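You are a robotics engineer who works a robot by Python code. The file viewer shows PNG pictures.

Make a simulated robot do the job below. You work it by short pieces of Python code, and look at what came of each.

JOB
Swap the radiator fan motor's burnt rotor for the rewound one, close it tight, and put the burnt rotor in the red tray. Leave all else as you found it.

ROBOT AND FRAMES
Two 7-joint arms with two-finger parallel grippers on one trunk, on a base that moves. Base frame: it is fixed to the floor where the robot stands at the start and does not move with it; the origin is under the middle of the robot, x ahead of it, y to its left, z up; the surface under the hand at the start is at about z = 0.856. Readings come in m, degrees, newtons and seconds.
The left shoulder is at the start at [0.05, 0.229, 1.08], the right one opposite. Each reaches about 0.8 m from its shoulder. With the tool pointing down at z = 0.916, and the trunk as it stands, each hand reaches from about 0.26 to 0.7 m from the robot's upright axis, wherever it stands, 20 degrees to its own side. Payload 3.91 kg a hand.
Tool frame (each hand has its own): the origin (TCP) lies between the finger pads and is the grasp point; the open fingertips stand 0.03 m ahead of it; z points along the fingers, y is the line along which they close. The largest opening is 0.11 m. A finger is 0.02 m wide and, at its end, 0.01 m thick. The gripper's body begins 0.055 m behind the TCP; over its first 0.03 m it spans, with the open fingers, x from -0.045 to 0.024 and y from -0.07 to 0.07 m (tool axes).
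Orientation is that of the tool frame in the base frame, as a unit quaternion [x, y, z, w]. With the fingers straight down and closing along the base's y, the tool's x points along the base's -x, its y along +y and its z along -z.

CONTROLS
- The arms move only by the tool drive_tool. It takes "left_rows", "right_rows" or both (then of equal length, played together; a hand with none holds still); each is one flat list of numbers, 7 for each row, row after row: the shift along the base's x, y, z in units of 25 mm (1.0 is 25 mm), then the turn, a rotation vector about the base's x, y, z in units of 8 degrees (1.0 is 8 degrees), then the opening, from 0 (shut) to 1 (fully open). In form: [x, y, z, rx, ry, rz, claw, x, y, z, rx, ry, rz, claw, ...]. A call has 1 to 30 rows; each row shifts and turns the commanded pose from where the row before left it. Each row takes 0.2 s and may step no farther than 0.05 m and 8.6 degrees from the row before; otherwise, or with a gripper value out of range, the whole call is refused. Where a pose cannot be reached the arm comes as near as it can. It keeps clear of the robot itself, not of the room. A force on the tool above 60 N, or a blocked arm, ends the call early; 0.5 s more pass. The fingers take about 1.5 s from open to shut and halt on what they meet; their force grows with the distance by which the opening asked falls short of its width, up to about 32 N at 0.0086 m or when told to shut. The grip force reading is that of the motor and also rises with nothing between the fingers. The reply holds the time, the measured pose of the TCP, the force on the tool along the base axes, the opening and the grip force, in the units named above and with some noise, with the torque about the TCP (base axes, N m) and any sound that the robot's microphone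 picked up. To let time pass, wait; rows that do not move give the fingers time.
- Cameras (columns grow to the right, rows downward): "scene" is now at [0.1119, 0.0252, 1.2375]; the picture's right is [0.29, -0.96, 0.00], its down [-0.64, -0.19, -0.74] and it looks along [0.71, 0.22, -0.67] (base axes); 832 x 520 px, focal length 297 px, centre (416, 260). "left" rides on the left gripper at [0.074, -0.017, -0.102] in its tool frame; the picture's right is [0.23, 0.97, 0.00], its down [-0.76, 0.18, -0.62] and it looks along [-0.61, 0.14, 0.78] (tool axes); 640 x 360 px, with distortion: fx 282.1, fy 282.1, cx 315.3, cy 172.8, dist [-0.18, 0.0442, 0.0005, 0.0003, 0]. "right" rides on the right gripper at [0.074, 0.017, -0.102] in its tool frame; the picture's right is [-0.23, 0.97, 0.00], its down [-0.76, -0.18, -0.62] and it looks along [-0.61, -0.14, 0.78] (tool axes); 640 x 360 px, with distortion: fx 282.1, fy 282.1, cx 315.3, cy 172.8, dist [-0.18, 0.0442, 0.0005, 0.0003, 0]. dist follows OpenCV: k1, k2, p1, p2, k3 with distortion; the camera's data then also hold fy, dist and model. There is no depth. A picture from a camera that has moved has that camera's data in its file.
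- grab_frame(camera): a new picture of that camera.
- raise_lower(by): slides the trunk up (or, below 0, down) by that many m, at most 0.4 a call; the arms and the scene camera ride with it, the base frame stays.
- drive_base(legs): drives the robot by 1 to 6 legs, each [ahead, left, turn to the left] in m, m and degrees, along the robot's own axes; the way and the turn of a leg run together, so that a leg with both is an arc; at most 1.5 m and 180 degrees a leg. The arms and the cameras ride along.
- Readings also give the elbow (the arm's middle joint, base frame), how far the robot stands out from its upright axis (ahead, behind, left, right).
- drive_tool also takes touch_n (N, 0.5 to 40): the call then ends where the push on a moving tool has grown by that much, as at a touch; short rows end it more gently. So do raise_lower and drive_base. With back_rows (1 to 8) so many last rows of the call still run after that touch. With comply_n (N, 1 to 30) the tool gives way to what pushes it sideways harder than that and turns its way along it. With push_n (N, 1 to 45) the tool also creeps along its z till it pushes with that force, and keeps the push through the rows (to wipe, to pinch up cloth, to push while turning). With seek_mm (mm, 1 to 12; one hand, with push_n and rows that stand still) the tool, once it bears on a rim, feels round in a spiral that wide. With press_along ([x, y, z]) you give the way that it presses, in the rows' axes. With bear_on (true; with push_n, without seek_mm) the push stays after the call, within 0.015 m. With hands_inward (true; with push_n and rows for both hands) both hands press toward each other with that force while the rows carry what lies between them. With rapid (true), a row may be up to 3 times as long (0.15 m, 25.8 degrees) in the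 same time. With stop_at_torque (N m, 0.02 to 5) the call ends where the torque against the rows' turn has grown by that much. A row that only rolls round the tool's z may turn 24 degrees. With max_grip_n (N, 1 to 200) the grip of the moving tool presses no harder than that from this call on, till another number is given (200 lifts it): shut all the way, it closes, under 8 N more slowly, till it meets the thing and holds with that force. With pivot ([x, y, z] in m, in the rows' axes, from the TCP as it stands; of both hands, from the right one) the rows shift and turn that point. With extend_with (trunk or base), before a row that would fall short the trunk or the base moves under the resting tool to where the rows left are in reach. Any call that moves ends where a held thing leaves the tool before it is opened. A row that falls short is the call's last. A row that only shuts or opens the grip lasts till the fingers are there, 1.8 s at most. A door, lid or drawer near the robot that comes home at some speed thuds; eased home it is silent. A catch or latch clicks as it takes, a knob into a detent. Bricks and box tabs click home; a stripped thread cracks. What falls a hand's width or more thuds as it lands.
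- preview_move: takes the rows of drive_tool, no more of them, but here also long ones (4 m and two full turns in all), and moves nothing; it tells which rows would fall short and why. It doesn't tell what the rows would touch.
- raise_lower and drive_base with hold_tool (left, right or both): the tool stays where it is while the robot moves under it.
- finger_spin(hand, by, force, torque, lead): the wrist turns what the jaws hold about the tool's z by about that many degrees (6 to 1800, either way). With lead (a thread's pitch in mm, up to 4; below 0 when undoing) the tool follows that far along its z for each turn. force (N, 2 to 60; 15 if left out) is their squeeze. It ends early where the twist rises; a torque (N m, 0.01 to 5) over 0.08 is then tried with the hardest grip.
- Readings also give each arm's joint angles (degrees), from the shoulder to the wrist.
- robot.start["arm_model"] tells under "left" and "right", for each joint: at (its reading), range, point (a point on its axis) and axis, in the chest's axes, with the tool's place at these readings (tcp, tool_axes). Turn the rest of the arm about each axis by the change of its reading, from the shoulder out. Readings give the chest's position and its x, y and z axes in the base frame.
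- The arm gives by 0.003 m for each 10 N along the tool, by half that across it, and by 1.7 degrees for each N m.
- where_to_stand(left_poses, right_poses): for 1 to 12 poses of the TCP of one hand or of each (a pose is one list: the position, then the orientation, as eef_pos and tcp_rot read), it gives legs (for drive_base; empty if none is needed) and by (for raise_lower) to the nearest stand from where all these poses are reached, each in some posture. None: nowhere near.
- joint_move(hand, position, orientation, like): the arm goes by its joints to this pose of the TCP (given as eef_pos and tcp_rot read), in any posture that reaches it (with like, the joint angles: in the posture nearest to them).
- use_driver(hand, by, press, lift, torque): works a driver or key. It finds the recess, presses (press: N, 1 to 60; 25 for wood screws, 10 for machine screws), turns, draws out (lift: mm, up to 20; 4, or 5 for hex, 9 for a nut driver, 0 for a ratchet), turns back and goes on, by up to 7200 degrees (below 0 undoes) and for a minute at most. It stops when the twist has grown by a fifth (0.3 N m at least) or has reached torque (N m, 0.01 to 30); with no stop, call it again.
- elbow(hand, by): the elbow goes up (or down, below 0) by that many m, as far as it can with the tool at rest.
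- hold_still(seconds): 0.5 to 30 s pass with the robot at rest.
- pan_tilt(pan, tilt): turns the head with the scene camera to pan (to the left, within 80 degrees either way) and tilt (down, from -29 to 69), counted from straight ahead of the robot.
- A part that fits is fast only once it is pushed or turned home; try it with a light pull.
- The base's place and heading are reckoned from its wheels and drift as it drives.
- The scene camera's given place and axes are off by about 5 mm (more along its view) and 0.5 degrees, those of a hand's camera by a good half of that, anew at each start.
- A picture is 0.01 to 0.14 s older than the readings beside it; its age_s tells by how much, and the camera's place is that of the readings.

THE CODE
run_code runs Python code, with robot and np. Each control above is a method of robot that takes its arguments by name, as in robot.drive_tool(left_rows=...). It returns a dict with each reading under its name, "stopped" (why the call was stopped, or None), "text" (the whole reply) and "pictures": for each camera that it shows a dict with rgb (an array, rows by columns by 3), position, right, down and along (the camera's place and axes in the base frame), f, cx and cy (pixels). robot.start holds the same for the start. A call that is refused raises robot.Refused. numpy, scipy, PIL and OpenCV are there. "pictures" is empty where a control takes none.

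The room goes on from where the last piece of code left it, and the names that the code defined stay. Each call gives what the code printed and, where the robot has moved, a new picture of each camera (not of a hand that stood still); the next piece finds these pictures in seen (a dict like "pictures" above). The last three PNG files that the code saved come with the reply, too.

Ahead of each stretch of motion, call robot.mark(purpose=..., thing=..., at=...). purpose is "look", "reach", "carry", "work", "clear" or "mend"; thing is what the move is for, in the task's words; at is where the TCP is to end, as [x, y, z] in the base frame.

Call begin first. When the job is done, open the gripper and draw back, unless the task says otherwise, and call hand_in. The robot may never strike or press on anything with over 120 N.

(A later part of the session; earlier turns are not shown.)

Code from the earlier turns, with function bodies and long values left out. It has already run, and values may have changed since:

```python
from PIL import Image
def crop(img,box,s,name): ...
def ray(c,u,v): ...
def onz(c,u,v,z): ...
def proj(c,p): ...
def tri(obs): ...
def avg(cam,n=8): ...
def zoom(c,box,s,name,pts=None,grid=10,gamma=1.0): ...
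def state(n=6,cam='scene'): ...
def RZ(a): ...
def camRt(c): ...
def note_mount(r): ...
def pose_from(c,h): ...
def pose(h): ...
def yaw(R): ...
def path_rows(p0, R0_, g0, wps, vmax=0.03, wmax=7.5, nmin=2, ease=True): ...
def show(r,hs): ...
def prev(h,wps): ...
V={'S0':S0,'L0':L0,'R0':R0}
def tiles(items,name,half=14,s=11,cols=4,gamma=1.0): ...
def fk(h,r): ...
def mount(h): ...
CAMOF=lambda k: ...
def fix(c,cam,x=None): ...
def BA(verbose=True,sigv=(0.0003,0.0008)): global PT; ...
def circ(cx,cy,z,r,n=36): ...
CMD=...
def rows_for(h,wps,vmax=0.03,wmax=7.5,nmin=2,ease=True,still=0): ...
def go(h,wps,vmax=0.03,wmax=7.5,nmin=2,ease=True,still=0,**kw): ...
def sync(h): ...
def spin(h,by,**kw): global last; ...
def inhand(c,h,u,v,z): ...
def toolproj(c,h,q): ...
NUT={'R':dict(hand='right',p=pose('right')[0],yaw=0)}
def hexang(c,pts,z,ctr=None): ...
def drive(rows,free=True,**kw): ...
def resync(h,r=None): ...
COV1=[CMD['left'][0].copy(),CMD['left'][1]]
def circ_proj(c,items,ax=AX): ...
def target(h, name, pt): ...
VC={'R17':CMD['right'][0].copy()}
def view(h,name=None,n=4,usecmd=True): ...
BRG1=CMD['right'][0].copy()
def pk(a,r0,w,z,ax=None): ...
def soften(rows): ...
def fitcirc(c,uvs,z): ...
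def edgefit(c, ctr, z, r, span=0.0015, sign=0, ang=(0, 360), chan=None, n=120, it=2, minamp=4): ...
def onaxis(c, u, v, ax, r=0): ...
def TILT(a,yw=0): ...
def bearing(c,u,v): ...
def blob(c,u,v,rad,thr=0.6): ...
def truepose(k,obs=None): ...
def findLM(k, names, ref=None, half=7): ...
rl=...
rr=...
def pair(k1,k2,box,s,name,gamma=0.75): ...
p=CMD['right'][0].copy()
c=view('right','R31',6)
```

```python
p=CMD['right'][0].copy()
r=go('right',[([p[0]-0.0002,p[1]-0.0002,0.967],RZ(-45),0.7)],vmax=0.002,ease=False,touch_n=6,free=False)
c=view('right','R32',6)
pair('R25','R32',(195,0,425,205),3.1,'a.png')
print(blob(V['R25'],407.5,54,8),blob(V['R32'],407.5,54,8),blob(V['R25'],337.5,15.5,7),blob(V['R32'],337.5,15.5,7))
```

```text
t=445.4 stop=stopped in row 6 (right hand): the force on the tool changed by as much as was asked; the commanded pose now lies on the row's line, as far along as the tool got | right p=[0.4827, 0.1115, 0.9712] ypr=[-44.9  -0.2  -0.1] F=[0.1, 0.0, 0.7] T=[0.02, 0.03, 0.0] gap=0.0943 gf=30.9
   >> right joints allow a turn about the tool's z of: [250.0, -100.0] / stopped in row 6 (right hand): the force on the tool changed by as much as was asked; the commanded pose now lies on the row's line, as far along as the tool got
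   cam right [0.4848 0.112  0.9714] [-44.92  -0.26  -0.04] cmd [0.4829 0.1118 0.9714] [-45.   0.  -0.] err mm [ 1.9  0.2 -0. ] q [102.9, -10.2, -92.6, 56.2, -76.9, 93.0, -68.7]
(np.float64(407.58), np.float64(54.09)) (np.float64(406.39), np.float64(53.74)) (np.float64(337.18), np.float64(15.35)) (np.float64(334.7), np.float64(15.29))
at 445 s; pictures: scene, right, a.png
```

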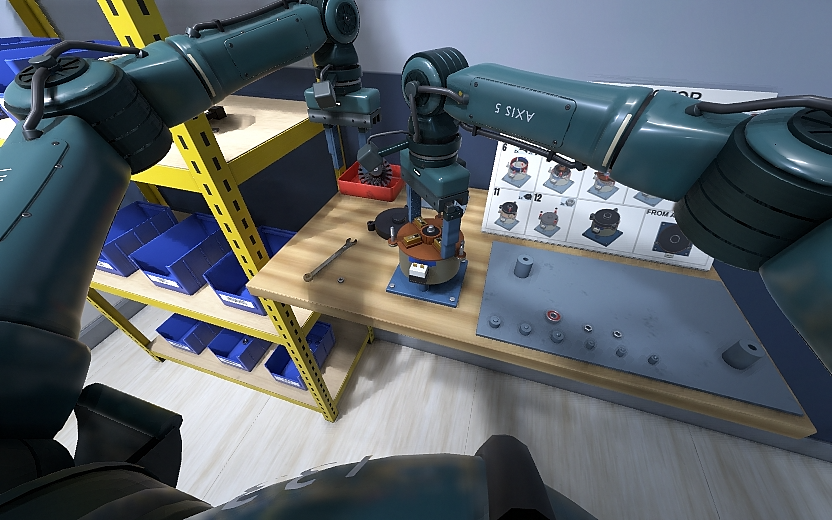

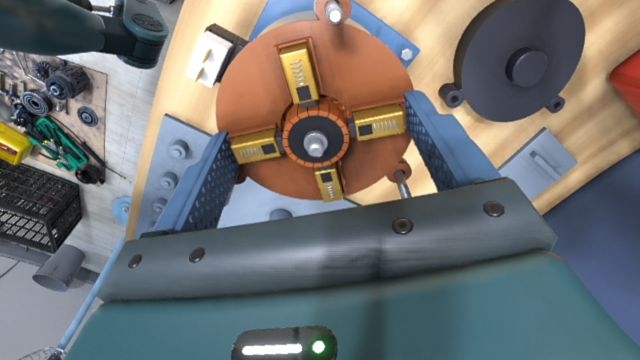

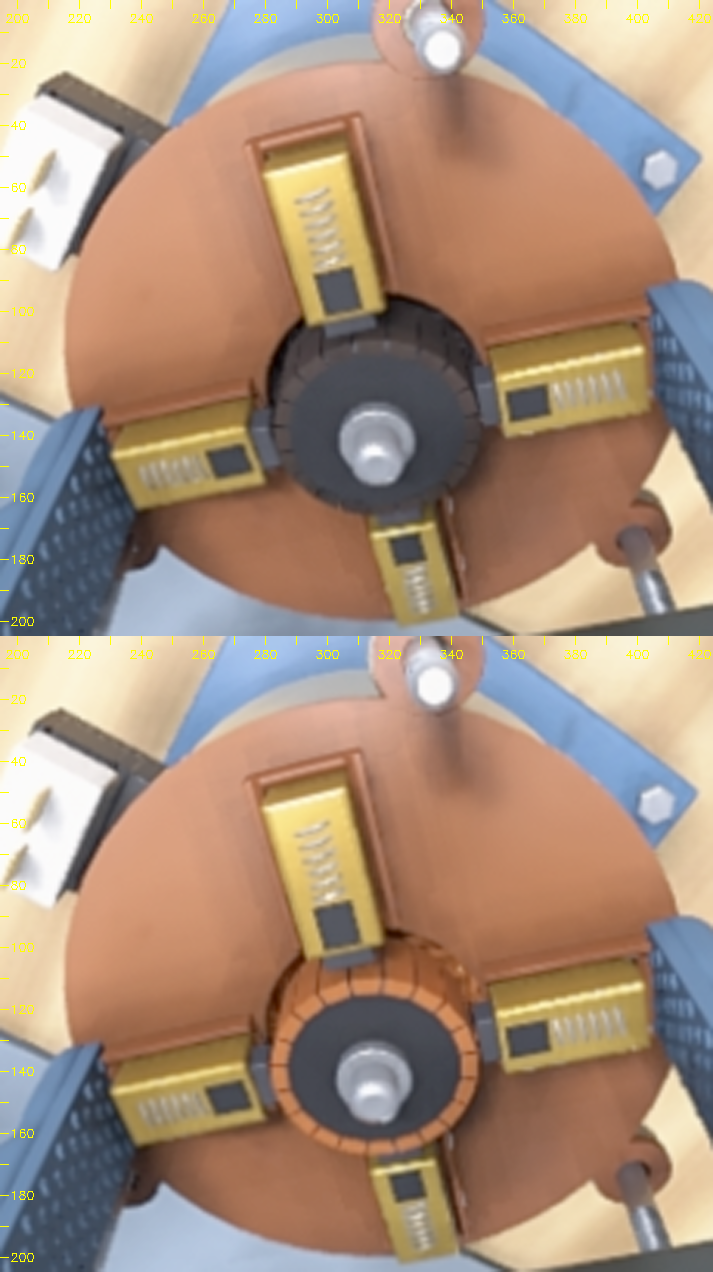

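```python
r=drive({'right':[[-0.016,-0.016,0.004,0,0,0,0.7],[0,0,0,0,0,0,0.7]]},free=False)
robot.mark(purpose='clear',thing='brush plate',at=[0.4827,0.1115,1.02])
r=drive({'right':[[0,0,0,0,0,0,0.91]]},free=False)
c=view('right','R33',6)
pair('R24','R33',(195,0,425,205),3.1,'a.png')
print(blob(V['R24'],407.5,54,8),blob(V['R33'],407.5,54,8),blob(V['R24'],337.5,15.5,7),blob(V['R33'],337.5,15.5,7))
p=CMD['right'][0].copy()
robot.mark(purpose='reach',thing='upper bearing',at=[0.445,-0.10,0.887])
r=go('right',[([p[0],p[1],0.985],RZ(-45),0.91)],vmax=0.012,nmin=2,ease=False)
r=go('right',[([p[0],p[1],1.015],RZ(-45),0.91),([0.467,0.04,1.025],RZ(-32),0.7),([0.447,-0.075,0.995],RZ(-5),0.33),([BRG1[0],BRG1[1],0.95],RZ(0),0.29),([BRG1[0],BRG1[1],0.90],RZ(0),0.29)],vmax=0.028)
c=view('right','R34',4)
zoom(c,(260,70,380,170),7,'b.png',gamma=0.75)
V['S16']=avg('scene',6);zoom(V['S16'],(385,200,475,275),12,'c.png',gamma=0.75)
```

```text
t=445.8 stop=None | right p=[0.4804, 0.1109, 0.9706] ypr=[-44.9  -0.2  -0.1] F=[0.1, 0.8, 0.3] T=[-0.02, 0.04, 0.0] gap=0.0943 gf=31.0
   >> right joints allow a turn about the tool's z of: [250.0, -100.0]
   cam right [0.481  0.1115 0.9728] [-45.01  -0.23  -0.05] cmd [0.4825 0.1114 0.9715] [-45.   0.  -0.] err mm [-1.4  0.   1.3] q [102.9, -10.0, -92.6, 56.6, -76.9, 92.9, -68.5]
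t=446.4 stop=None | right p=[0.4804, 0.1108, 0.9705] ypr=[-44.9  -0.2  -0.1] F=[-0.7, -0.1, 0.4] T=[-0.01, 0.04, -0.01] gap=0.1004 gf=0.0
   >> right joints allow a turn about the tool's z of: [250.0, -100.0]
   cam right [0.481  0.1114 0.9728] [-45.01  -0.23  -0.08] cmd [0.4825 0.1114 0.9715] [-45.   0.  -0.] err mm [-1.4 -0.   1.2] q [102.9, -10.0, -92.6, 56.6, -76.9, 92.9, -68.5]
(np.float64(407.59), np.float64(54.07)) (np.float64(407.66), np.float64(54.37)) (np.float64(337.18), np.float64(15.39)) (np.float64(337.77), np.float64(16.42))
t=447.2 stop=None | right p=[0.4817, 0.1118, 0.9852] ypr=[-44.9  -0.2  -0.1] F=[-0.1, -0.3, 0.2] T=[-0.04, 0.01, 0.01] gap=0.1004 gf=0.0
   >> right joints allow a turn about the tool's z of: [250.0, -100.0]
   cam right [0.4818 0.1116 0.9859] [-44.82  -0.26  -0.14] cmd [0.4825 0.1114 0.985 ] [-45.   0.  -0.] err mm [-0.7  0.2  0.9] q [104.2, -10.4, -91.8, 55.5, -76.3, 94.3, -69.0]
t=450.3 stop=None | right p=[0.446, -0.1013, 0.8995] ypr=[-0.1 -0.2  0.3] F=[0.8, 0.1, -0.6] T=[-0.01, -0.02, 0.02] gap=0.0321 gf=0.0
   >> right joints allow a turn about the tool's z of: [280.0, -60.0]
   cam right [ 0.4465 -0.1005  0.8993] [-0.02 -0.26  0.29] cmd [ 0.445 -0.1    0.9  ] [ 0.  0. -0.] err mm [ 1.4 -0.5 -0.7] q [94.5, 32.0, -92.6, 101.9, -86.5, 88.6, -110.2]
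at 450 s; pictures: scene, right, a.png, b.png, c.png
```

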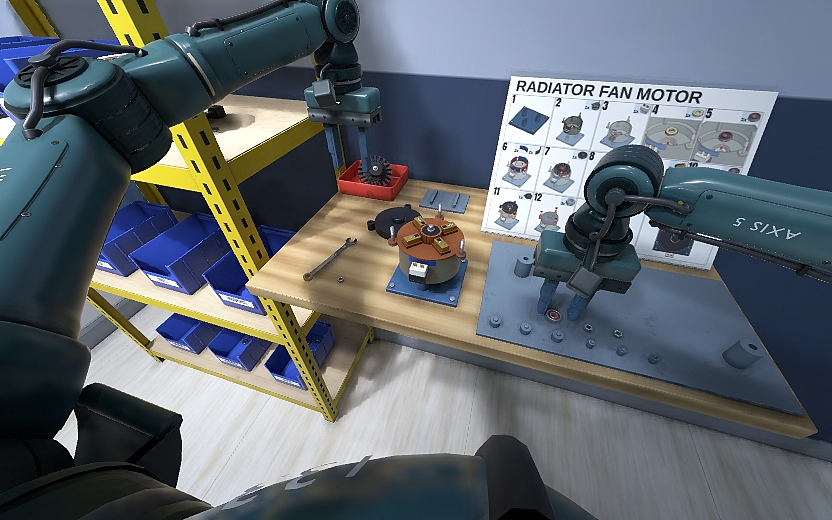

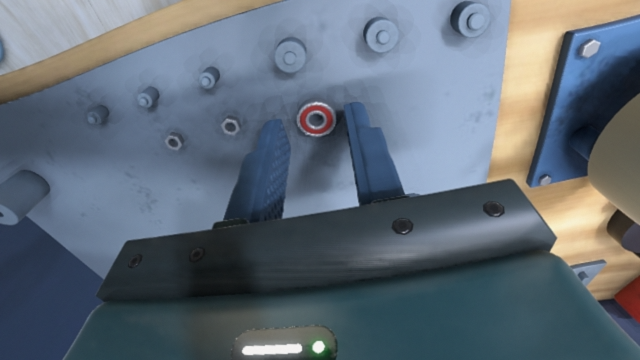

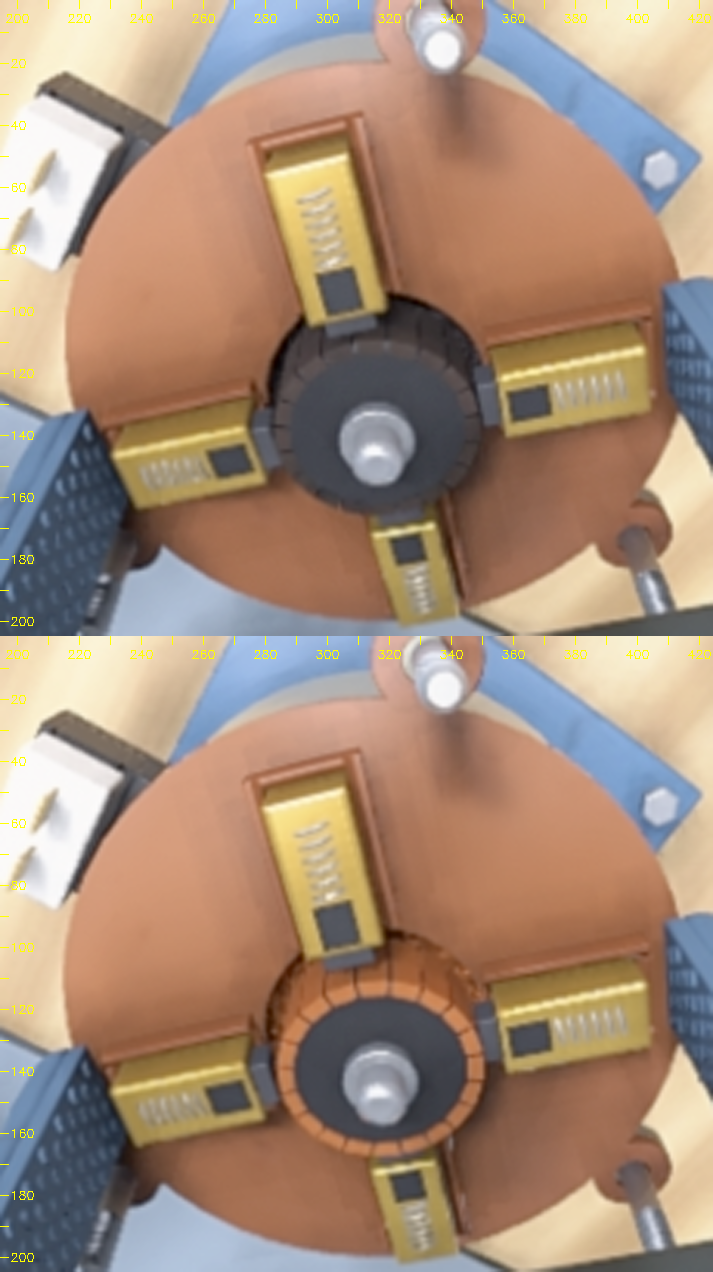

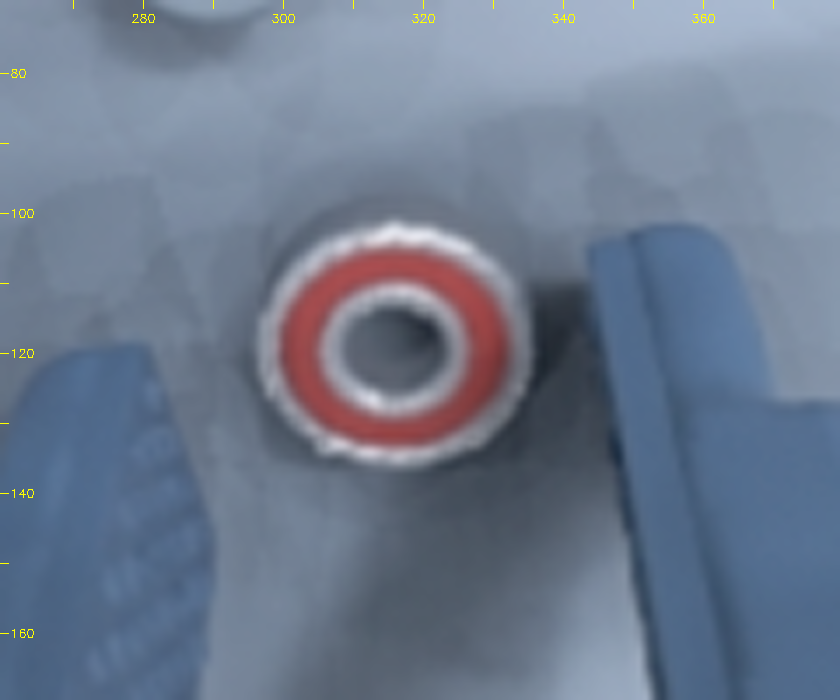

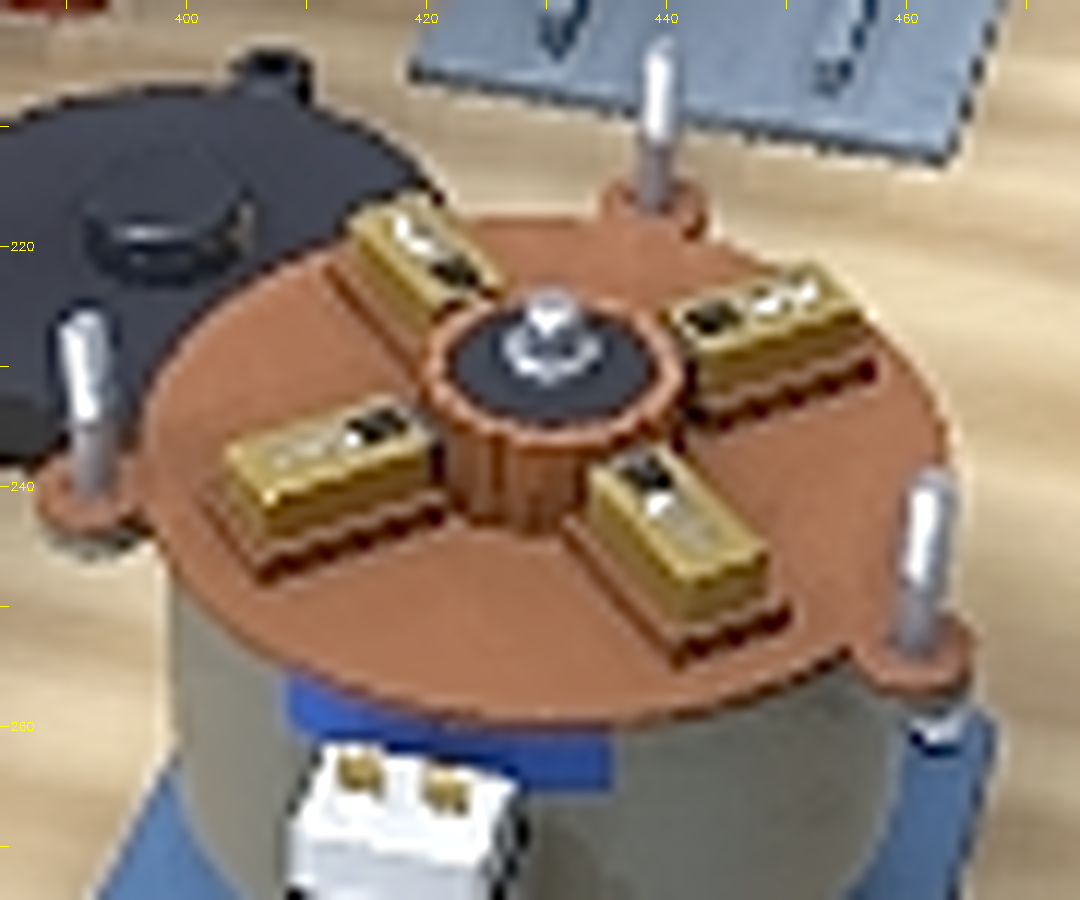

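```python
c=fix(V['R34'],'right');b=onz(c,315.8,118.9,0.8635);print(b,onz(fix(V['R22'],'right'),315.5,132.7,0.8635))
tg=target('right','R34',b);print(tg)
r=go('right',[([tg[0],tg[1],0.8870],RZ(0),0.27)],vmax=0.005)
r=drive({'right':[[0]*7]*2},free=False)
view('right','R35',3)
p=CMD['right'][0].copy()
robot.mark(purpose='carry',thing='upper bearing',at=[0.483,0.111,0.987])
r=go('right',[([p[0],p[1],0.95],RZ(0),0),([0.447,-0.07,1.0],RZ(0),0),([0.47,0.07,1.03],RZ(0),0),([0.483,0.1112,1.028],RZ(0),0),([0.483,0.1112,1.014],RZ(0),0)],vmax=0.028)
c=view('right','R36',6)
zoom(c,(270,80,365,165),12,'a.png',gamma=0.75)
pair('R20','R36',(190,10,440,200),2.7,'b.png')
```

```text
[ 0.4444 -0.0998  0.8635] [ 0.4444 -0.0993  0.8635]
[ 0.4439 -0.0995  0.8637]
t=451.5 stop=None | right p=[0.4444, -0.1018, 0.8867] ypr=[-0.1 -0.2  0.3] F=[0.5, 0.2, 0.3] T=[-0.01, -0.05, 0.02] gap=0.0296 gf=0.0
   >> right joints allow a turn about the tool's z of: [280.0, -60.0]
   cam right [ 0.4444 -0.1001  0.8881] [-0.17 -0.36  0.29] cmd [ 0.4439 -0.0995  0.887 ] [ 0.  0. -0.] err mm [ 0.5 -0.6  1.1] q [93.2, 32.0, -93.4, 102.4, -87.9, 87.4, -109.7]
t=452.2 stop=None | right p=[0.4443, -0.1018, 0.8867] ypr=[-0.1 -0.2  0.3] F=[0.4, -0.8, 0.2] T=[0.02, 0.02, -0.01] gap=0.0211 gf=31.9
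   >> right joints allow a turn about the tool's z of: [280.0, -60.0]
   cam right [ 0.4444 -0.1002  0.8881] [-0.17 -0.36  0.27] cmd [ 0.444  -0.0998  0.8871] [ 0.  0. -0.] err mm [ 0.4 -0.5  1. ] q [93.2, 32.0, -93.4, 102.5, -87.9, 87.4, -109.7]
t=455.3 stop=None | right p=[0.4823, 0.1099, 1.0125] ypr=[-0.1 -0.1  0.2] F=[-0.1, 0.1, 0.2] T=[0.0, -0.01, 0.02] gap=0.0211 gf=32.0
   >> right joints allow a turn about the tool's z of: [290.0, -50.0]
   cam right [0.4831 0.1108 1.0141] [ 0.18 -0.22  0.16] cmd [0.483  0.1112 1.014 ] [ 0.  0. -0.] err mm [ 0.1 -0.4  0.1] q [103.9, -10.7, -86.5, 53.7, -79.5, 98.5, -114.4]
at 455 s; pictures: scene, right, a.png, b.png
```

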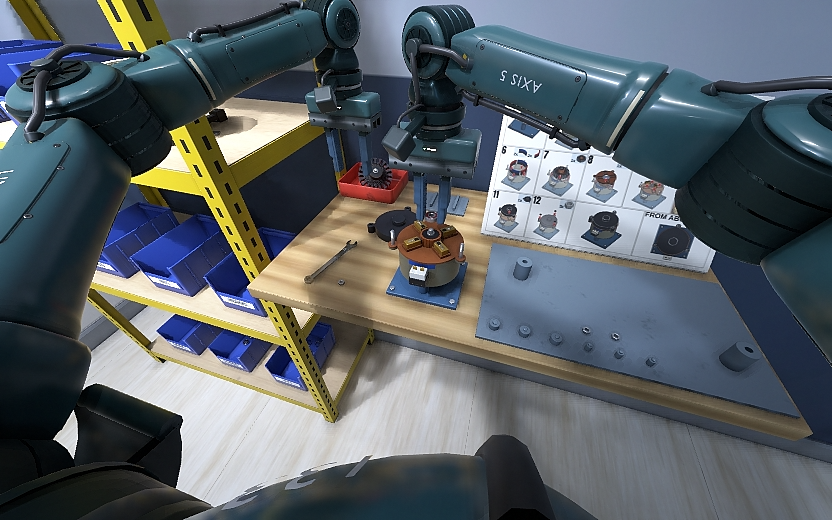

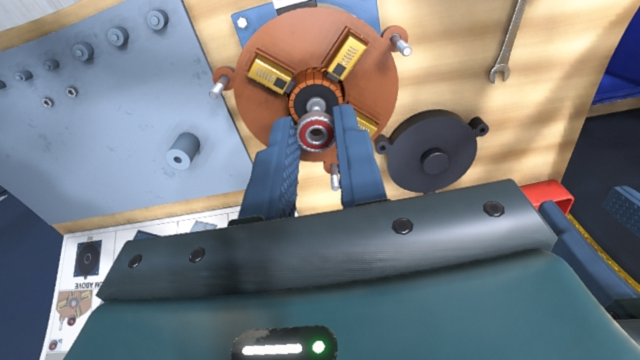

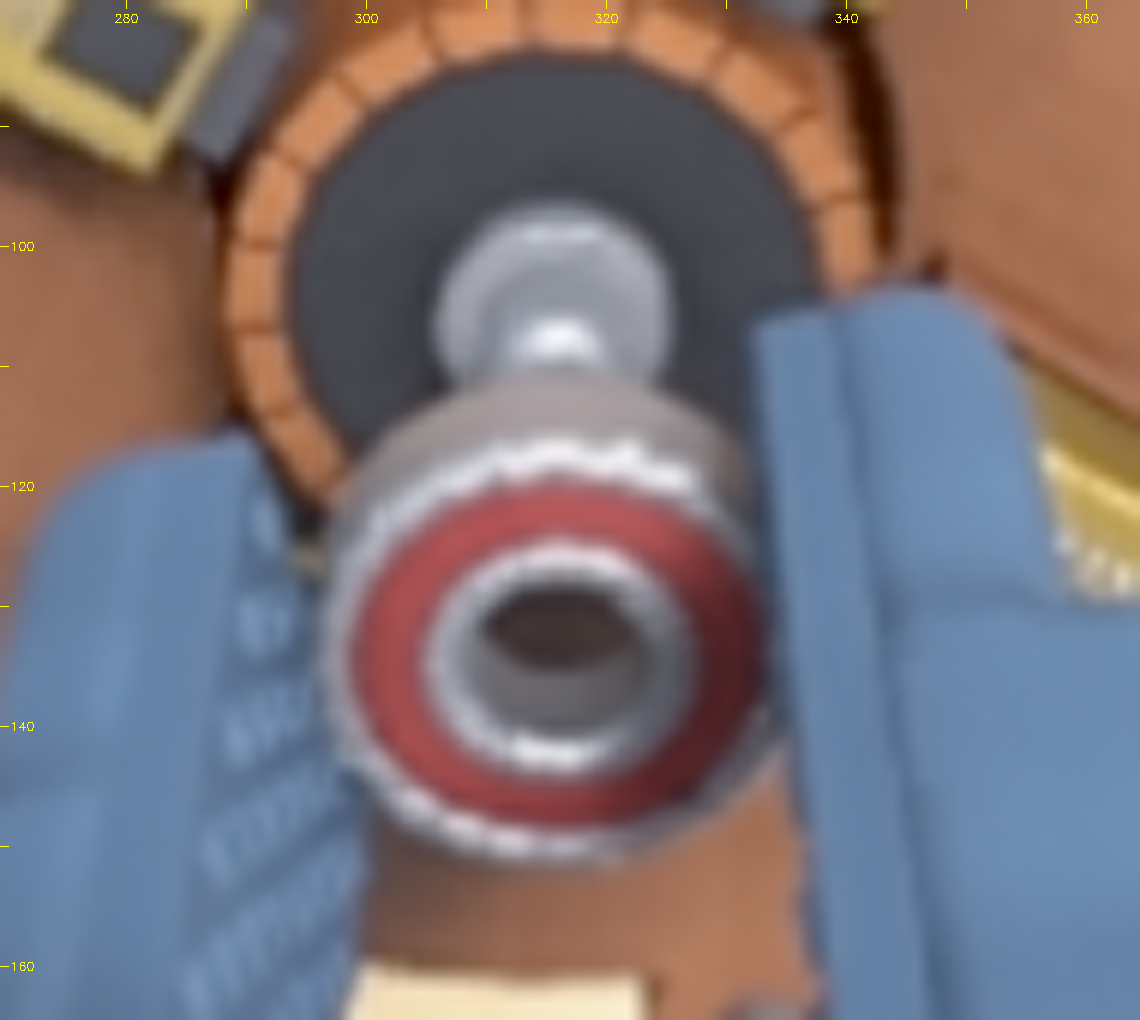

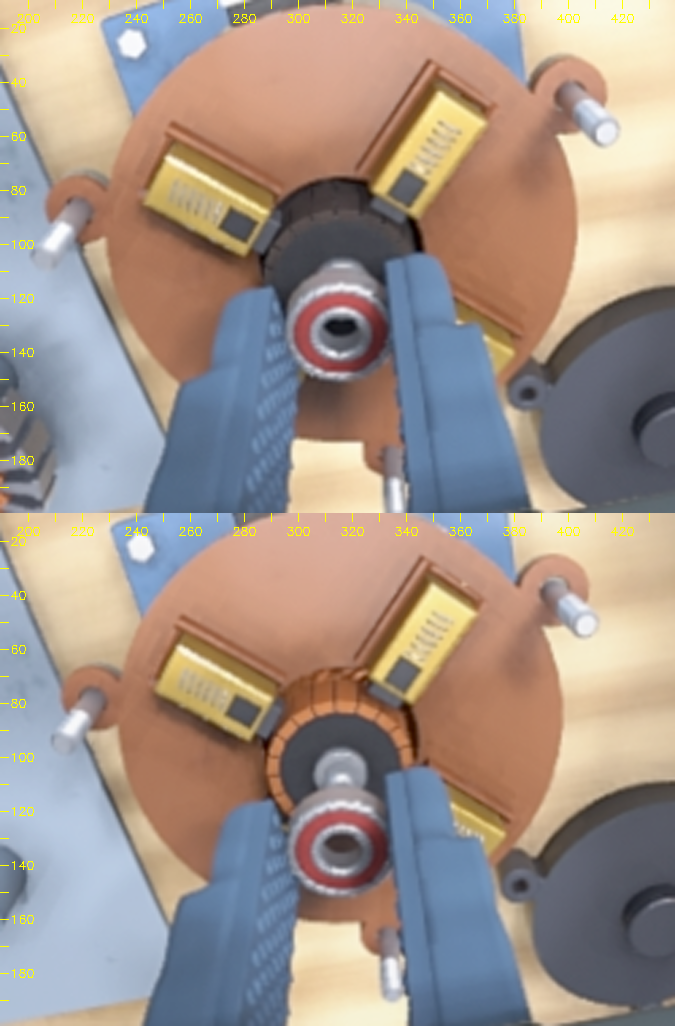

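```python
def shifted(k,obs):
    h=CAMOF(k);p,R=truepose(k,obs);c=fix(V[k],h);c['position']=c['position']+p-pose_from(V[k],h)[0];return c,p,R
O={}
for k in('R19','R20','R36'):
    O[k]=findLM(k,['sL','sR','sB','bFR'],ref=['R17'],half=6)
O['R33']=dict(sL=(337.8,16.4),bBL=(407.66,54.37));O['L28']=findLM('L28',['sR','bFL'],ref=['L16'])
for k in O: print(k,truepose(k,O[k])[0],VC[k])
for z in(0.952,0.953,0.954,0.955):
    out=[]
    for k in('R33','R36','L28'):
        c,p,R=shifted(k,O[k]);ang=(0,360) if k!='R36' else (80,260)
        e=edgefit(c,[0.4837+(0.9535-z)*0.5,0.1104],z,0.0139,chan=[1,0,-1],sign=1,ang=ang,span=0.002);out.append((k,e[0],round(e[1],5)))
    print(z,out)
for k in('R19','R20','R36'):
    c,p,R=shifted(k,O[k])
    for zt in(0.023,0.024,0.025):
        e=edgefit(c,p[:2],p[2]-zt,0.0091,chan=[-1,1,0],sign=1,span=0.002);e2=edgefit(c,p[:2],p[2]-zt,0.006,chan=[-1,1,0],sign=-1,span=0.0015)
        print(k,zt,e[0],(e[0]-p[:2])*1000,round(e[1]*1000,2),round(e2[1]*1000,2))
```

```text
sL (np.float64(421.38), np.float64(67.72)) from R17 score 0.93
   sR (np.float64(197.74), np.float64(117.85)) from R17 score 0.86
   sB (np.float64(329.09), np.float64(221.67)) from R17 score 0.59
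   bFR (np.float64(234.38), np.float64(29.12)) from R17 score 0.99
   sL (np.float64(414.17), np.float64(59.17)) from R17 score 0.98
   sR (np.float64(205.61), np.float64(106.76)) from R17 score 0.97
   sB (np.float64(335.56), np.float64(202.09)) from R17 score 0.57
   bFR (np.float64(238.35), np.float64(25.59)) from R17 score 0.99
   sL (np.float64(406.61), np.float64(51.46)) from R17 score 0.96
   sR (np.float64(212.68), np.float64(96.15)) from R17 score 0.98
   sB (np.float64(333.94), np.float64(188.93)) from R17 score 0.58
   bFR (np.float64(241.62), np.float64(22.18)) from R17 score 0.99
   sR (np.float64(197.08), np.float64(74.73)) from L16 score 0.95
   bFL (np.float64(406.15), np.float64(29.18)) from L16 score 0.99
R19 [0.4823 0.1107 0.9873] [0.4828 0.1113 0.9868]
R20 [0.4825 0.1104 0.9995] [0.4828 0.1113 0.9988]
R36 [0.4826 0.1105 1.0131] [0.483  0.1111 1.0139]
R33 [0.4824 0.1115 0.9729] [0.4825 0.1114 0.9715]
L28 [0.4838 0.1099 0.9696] [0.4842 0.1092 0.9696]
0.952 [('R33', array([0.4848, 0.1095]), np.float64(0.01441)), ('R36', array([0.4846, 0.1103]), np.float64(0.01431)), ('L28', array([0.4845, 0.1102]), np.float64(0.01427))]
0.953 [('R33', array([0.4845, 0.11  ]), np.float64(0.0143)), ('R36', array([0.4841, 0.1104]), np.float64(0.01422)), ('L28', array([0.4839, 0.11  ]), np.float64(0.01414))]
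0.954 [('R33', array([0.4841, 0.1106]), np.float64(0.01418)), ('R36', array([0.4837, 0.1105]), np.float64(0.01414)), ('L28', array([0.4833, 0.1099]), np.float64(0.01402))]
0.955 [('R33', array([0.4838, 0.1111]), np.float64(0.01406)), ('R36', array([0.4832, 0.1107]), np.float64(0.01404)), ('L28', array([0.4827, 0.1097]), np.float64(0.0139))]
R19 0.023 [0.4822 0.111 ] [-0.0953  0.2496] 8.79 5.98
R19 0.024 [0.4828 0.1108] [0.4891 0.1099] 8.85 6.03
R19 0.025 [0.4833 0.1107] [ 1.0725 -0.0272] 8.92 6.08
R20 0.023 [0.4824 0.1106] [-0.1185  0.226 ] 8.75 5.99
R20 0.024 [0.4829 0.1105] [0.46   0.0839] 8.83 6.04
R20 0.025 [0.4835 0.1104] [ 1.045  -0.0566] 8.9 6.1
R36 0.023 [0.4833 0.1108] [0.7256 0.2763] 8.73 5.98
R36 0.024 [0.4839 0.1107] [1.316  0.1459] 8.79 6.03
R36 0.025 [0.4845 0.1105] [1.9017 0.0087] 8.87 6.07
at 455 s; pictures: none, as the robot has not moved
```

```python
p=CMD['right'][0].copy()
r=go('right',[([p[0]-0.0013,p[1],1.005],RZ(0),0),([p[0]-0.0013,p[1],0.9975],RZ(0),0)],vmax=0.006,free=False,touch_n=3)
c=view('right','R37',6)
o=findLM('R37',['sL','sR','bFR'],ref=['R17'],half=6);print(truepose('R37',o)[0])
pair('R20','R37',(265,70,370,170),6,'a.png')
```

```text
t=456.6 stop=None | right p=[0.4821, 0.1127, 0.9961] ypr=[-0.1 -0.1  0.2] F=[0.2, 0.2, -0.6] T=[0.03, 0.0, -0.03] gap=0.0211 gf=32.2
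   >> right joints allow a turn about the tool's z of: [290.0, -50.0]
   cam right [0.4823 0.112  0.9962] [-0.1  -0.26  0.15] cmd [0.4817 0.1111 0.9975] [ 0.  0. -0.] err mm [ 0.7  1.  -1.3] q [102.3, -10.4, -87.4, 55.2, -80.3, 97.0, -113.6]
   sL (np.float64(414.48), np.float64(61.86)) from R17 score 0.97
   sR (np.float64(202.73), np.float64(110.06)) from R17 score 0.92
   bFR (np.float64(236.44), np.float64(26.57)) from R17 score 0.99
[0.4822 0.1112 0.9965]
at 457 s; pictures: scene, right, a.png
```

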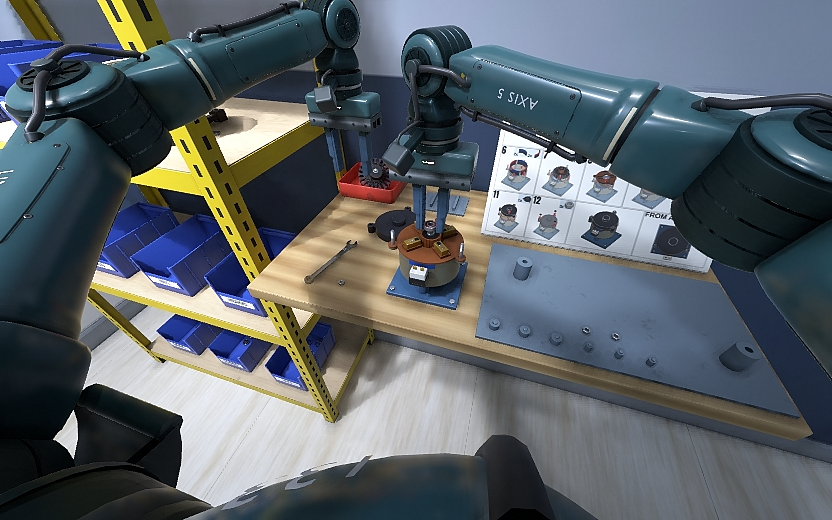

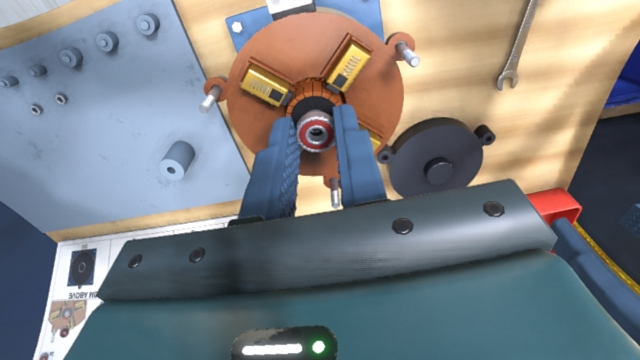

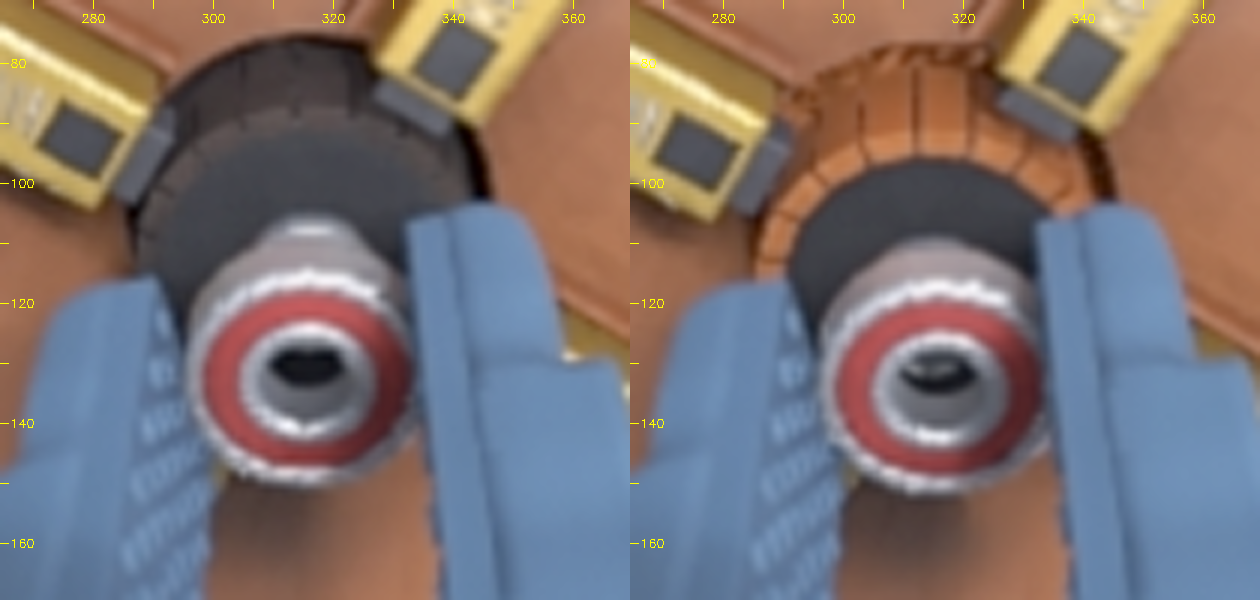

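```python
p=CMD['right'][0].copy();q=p+[-0.0006,-0.0005,0]
r=go('right',[([q[0],q[1],0.9965],RZ(0),0),([q[0],q[1],0.984],RZ(0),0)],vmax=0.0012,ease=False,free=False,touch_n=7)
c=view('right','R38',6)
o=findLM('R38',['sL','sR','bFR'],ref=['R17'],half=6);print(truepose('R38',o)[0])
pair('R19','R38',(265,70,370,170),6,'a.png')
```

```text
t=459.8 stop=stopped in row 12 (right hand): the force on the tool changed by as much as was asked; the commanded pose now lies on the row's line, as far along as the tool got | right p=[0.4809, 0.1101, 0.9887] ypr=[-0.1 -0.1  0.2] F=[0.7, 0.2, 0.8] T=[0.0, -0.02, -0.03] gap=0.0211 gf=32.3
   >> right joints allow a turn about the tool's z of: [290.0, -60.0] / stopped in row 12 (right hand): the force on the tool changed by as much as was asked; the commanded pose now lies on the row's line, as far along as the tool got
   cam right [0.481  0.1107 0.9886] [-0.07 -0.19  0.26] cmd [0.4811 0.1106 0.9886] [ 0.  0. -0.] err mm [-0.   0.1 -0. ] q [101.5, -9.7, -87.8, 56.7, -80.7, 96.1, -112.9]
   sL (np.float64(422.51), np.float64(69.99)) from R17 score 0.93
   sR (np.float64(199.75), np.float64(119.24)) from R17 score 0.79
   bFR (np.float64(235.43), np.float64(30.05)) from R17 score 0.99
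[0.4811 0.1101 0.9875]
at 460 s; pictures: scene, right, a.png
```

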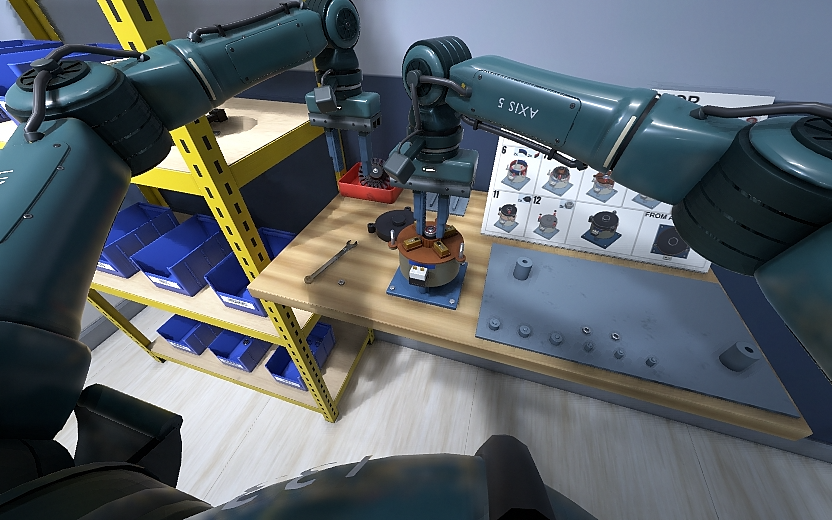

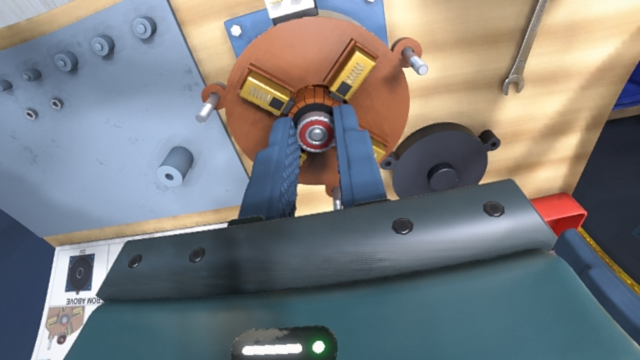

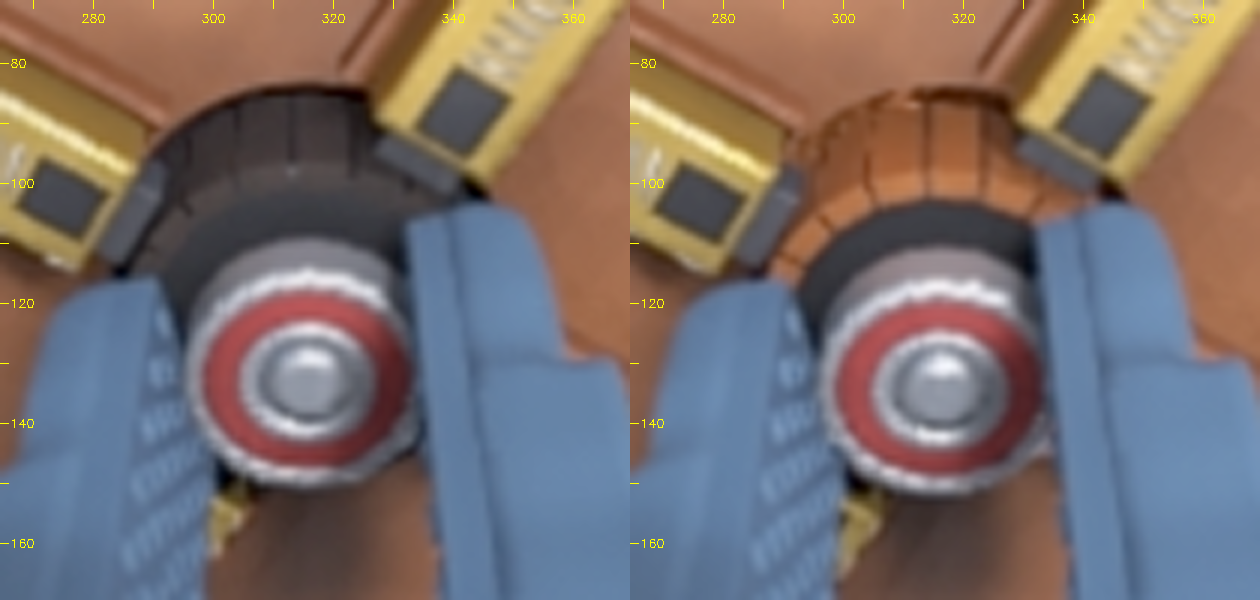

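```python
robot.mark(purpose='work',thing='upper bearing',at=list(CMD['right'][0]))
r=drive({'right':[[0,0,-0.07,0,0,0,0],[0,0,-0.07,0,0,0,0]]},free=False)
robot.mark(purpose='clear',thing='upper bearing',at=[0.44,-0.15,0.93])
r=drive({'right':[[0,0,0.12,0,0,0,0],[0,0,0,0,0,0,0.3],[0,0,0,0,0,0,0.3]]},free=False)
c=view('right','R39',4);pair('R18','R39',(235,50,400,200),4,'a.png')
p=CMD['right'][0].copy();print(NUT,COV1[0])
rr=rows_for('right',[([p[0],p[1],1.015],RZ(0),0.3),([0.468,0.05,1.028],RZ(0),0.28),([0.445,-0.12,1.0],RZ(0),0.22),([0.44,-0.19,0.94],RZ(0),0.2),([0.44,-0.19,0.902],RZ(0),0.2)],vmax=0.028)
rl=rows_for('left',[([0.605,0.23,0.985],RZ(0),0.42),([COV1[0][0],COV1[0][1],0.95],RZ(0),0.42),([COV1[0][0],COV1[0][1],0.918],RZ(0),0.42)],vmax=0.02)
rl=[[0]*6+[0.42]]*(len(rr)-len(rl))+rl
robot.mark(purpose='reach',thing='motor cover',at=list(COV1[0]))
r=drive({'left':rl,'right':rr})
c=view('left','L29',5);view('right','R40',4)
zoom(c,(180,0,460,220),4.6,'b.png',gamma=0.6)
V['S17']=avg('scene',6);zoom(V['S17'],(385,200,475,275),12,'c.png',gamma=0.75)
```

```text
t=460.3 stop=None | right p=[0.4812, 0.1103, 0.9886] ypr=[ 0.  -0.3  0.3] F=[0.9, 0.1, 5.2] T=[-0.02, -0.08, 0.0] gap=0.0211 gf=32.4
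   >> right joints allow a turn about the tool's z of: [290.0, -60.0]
   cam right [0.4815 0.1111 0.987 ] [ 0.   -0.44  0.26] cmd [0.4811 0.1106 0.9851] [ 0.  0. -0.] err mm [0.4 0.5 1.9] q [101.4, -9.7, -87.9, 56.8, -80.9, 95.9, -112.8]
t=461.2 stop=None | right p=[0.4809, 0.1103, 0.9885] ypr=[-0.   0.1  0.2] F=[-0.4, -0.1, 0.2] T=[0.02, 0.03, 0.04] gap=0.0328 gf=0.0
   >> right joints allow a turn about the tool's z of: [290.0, -60.0]
   cam right [0.4807 0.1107 0.987 ] [-0.06  0.16  0.09] cmd [0.4811 0.1106 0.9881] [ 0.  0. -0.] err mm [-0.4  0.1 -1.1] q [101.4, -9.9, -87.8, 56.2, -80.6, 96.3, -113.1]
{'R': {'hand': 'right', 'p': array([ 0.4396, -0.1503,  0.8865]), 'yaw': 0}, 'B': {'hand': 'right', 'p': array([ 0.4398, -0.1903,  0.8864]), 'yaw': 0}, 'L': {'hand': 'left', 'p': array([0.425 , 0.26  , 0.8813]), 'yaw': 0}} [0.6121 0.215  0.9001]
t=464.9 stop=None | left p=[0.6138, 0.216, 0.9191] ypr=[0.1 0.2 0.2] F=[-0.5, 0.2, 0.0] T=[-0.03, 0.0, 0.01] gap=0.0463 gf=0.0 | right p=[0.4371, -0.1891, 0.9013] ypr=[ 0.  -0.1  0.3] F=[-0.8, 0.7, -0.1] T=[0.0, 0.02, 0.01] gap=0.0217 gf=0.0
   >> left joints allow a turn about the tool's z of: [200.0, -140.0] / right joints allow a turn about the tool's z of: [290.0, -50.0]
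   cam left [0.6123 0.2163 0.9221] [0.17 0.06 0.08] cmd [0.6121 0.215  0.918 ] [ 0.  0. -0.] err mm [0.3 1.2 4.1] q [95.2, 24.7, -95.6, 53.1, 95.7, -90.4, 28.3]
   cam right [ 0.4387 -0.1886  0.9015] [ 0.07 -0.24  0.25] cmd [ 0.44  -0.19   0.902] [ 0.  0. -0.] err mm [-1.3  1.4 -0.5] q [91.2, 47.3, -89.7, 108.4, -88.8, 90.5, -118.9]
at 465 s; pictures: scene, right, left, a.png, b.png, c.png
```

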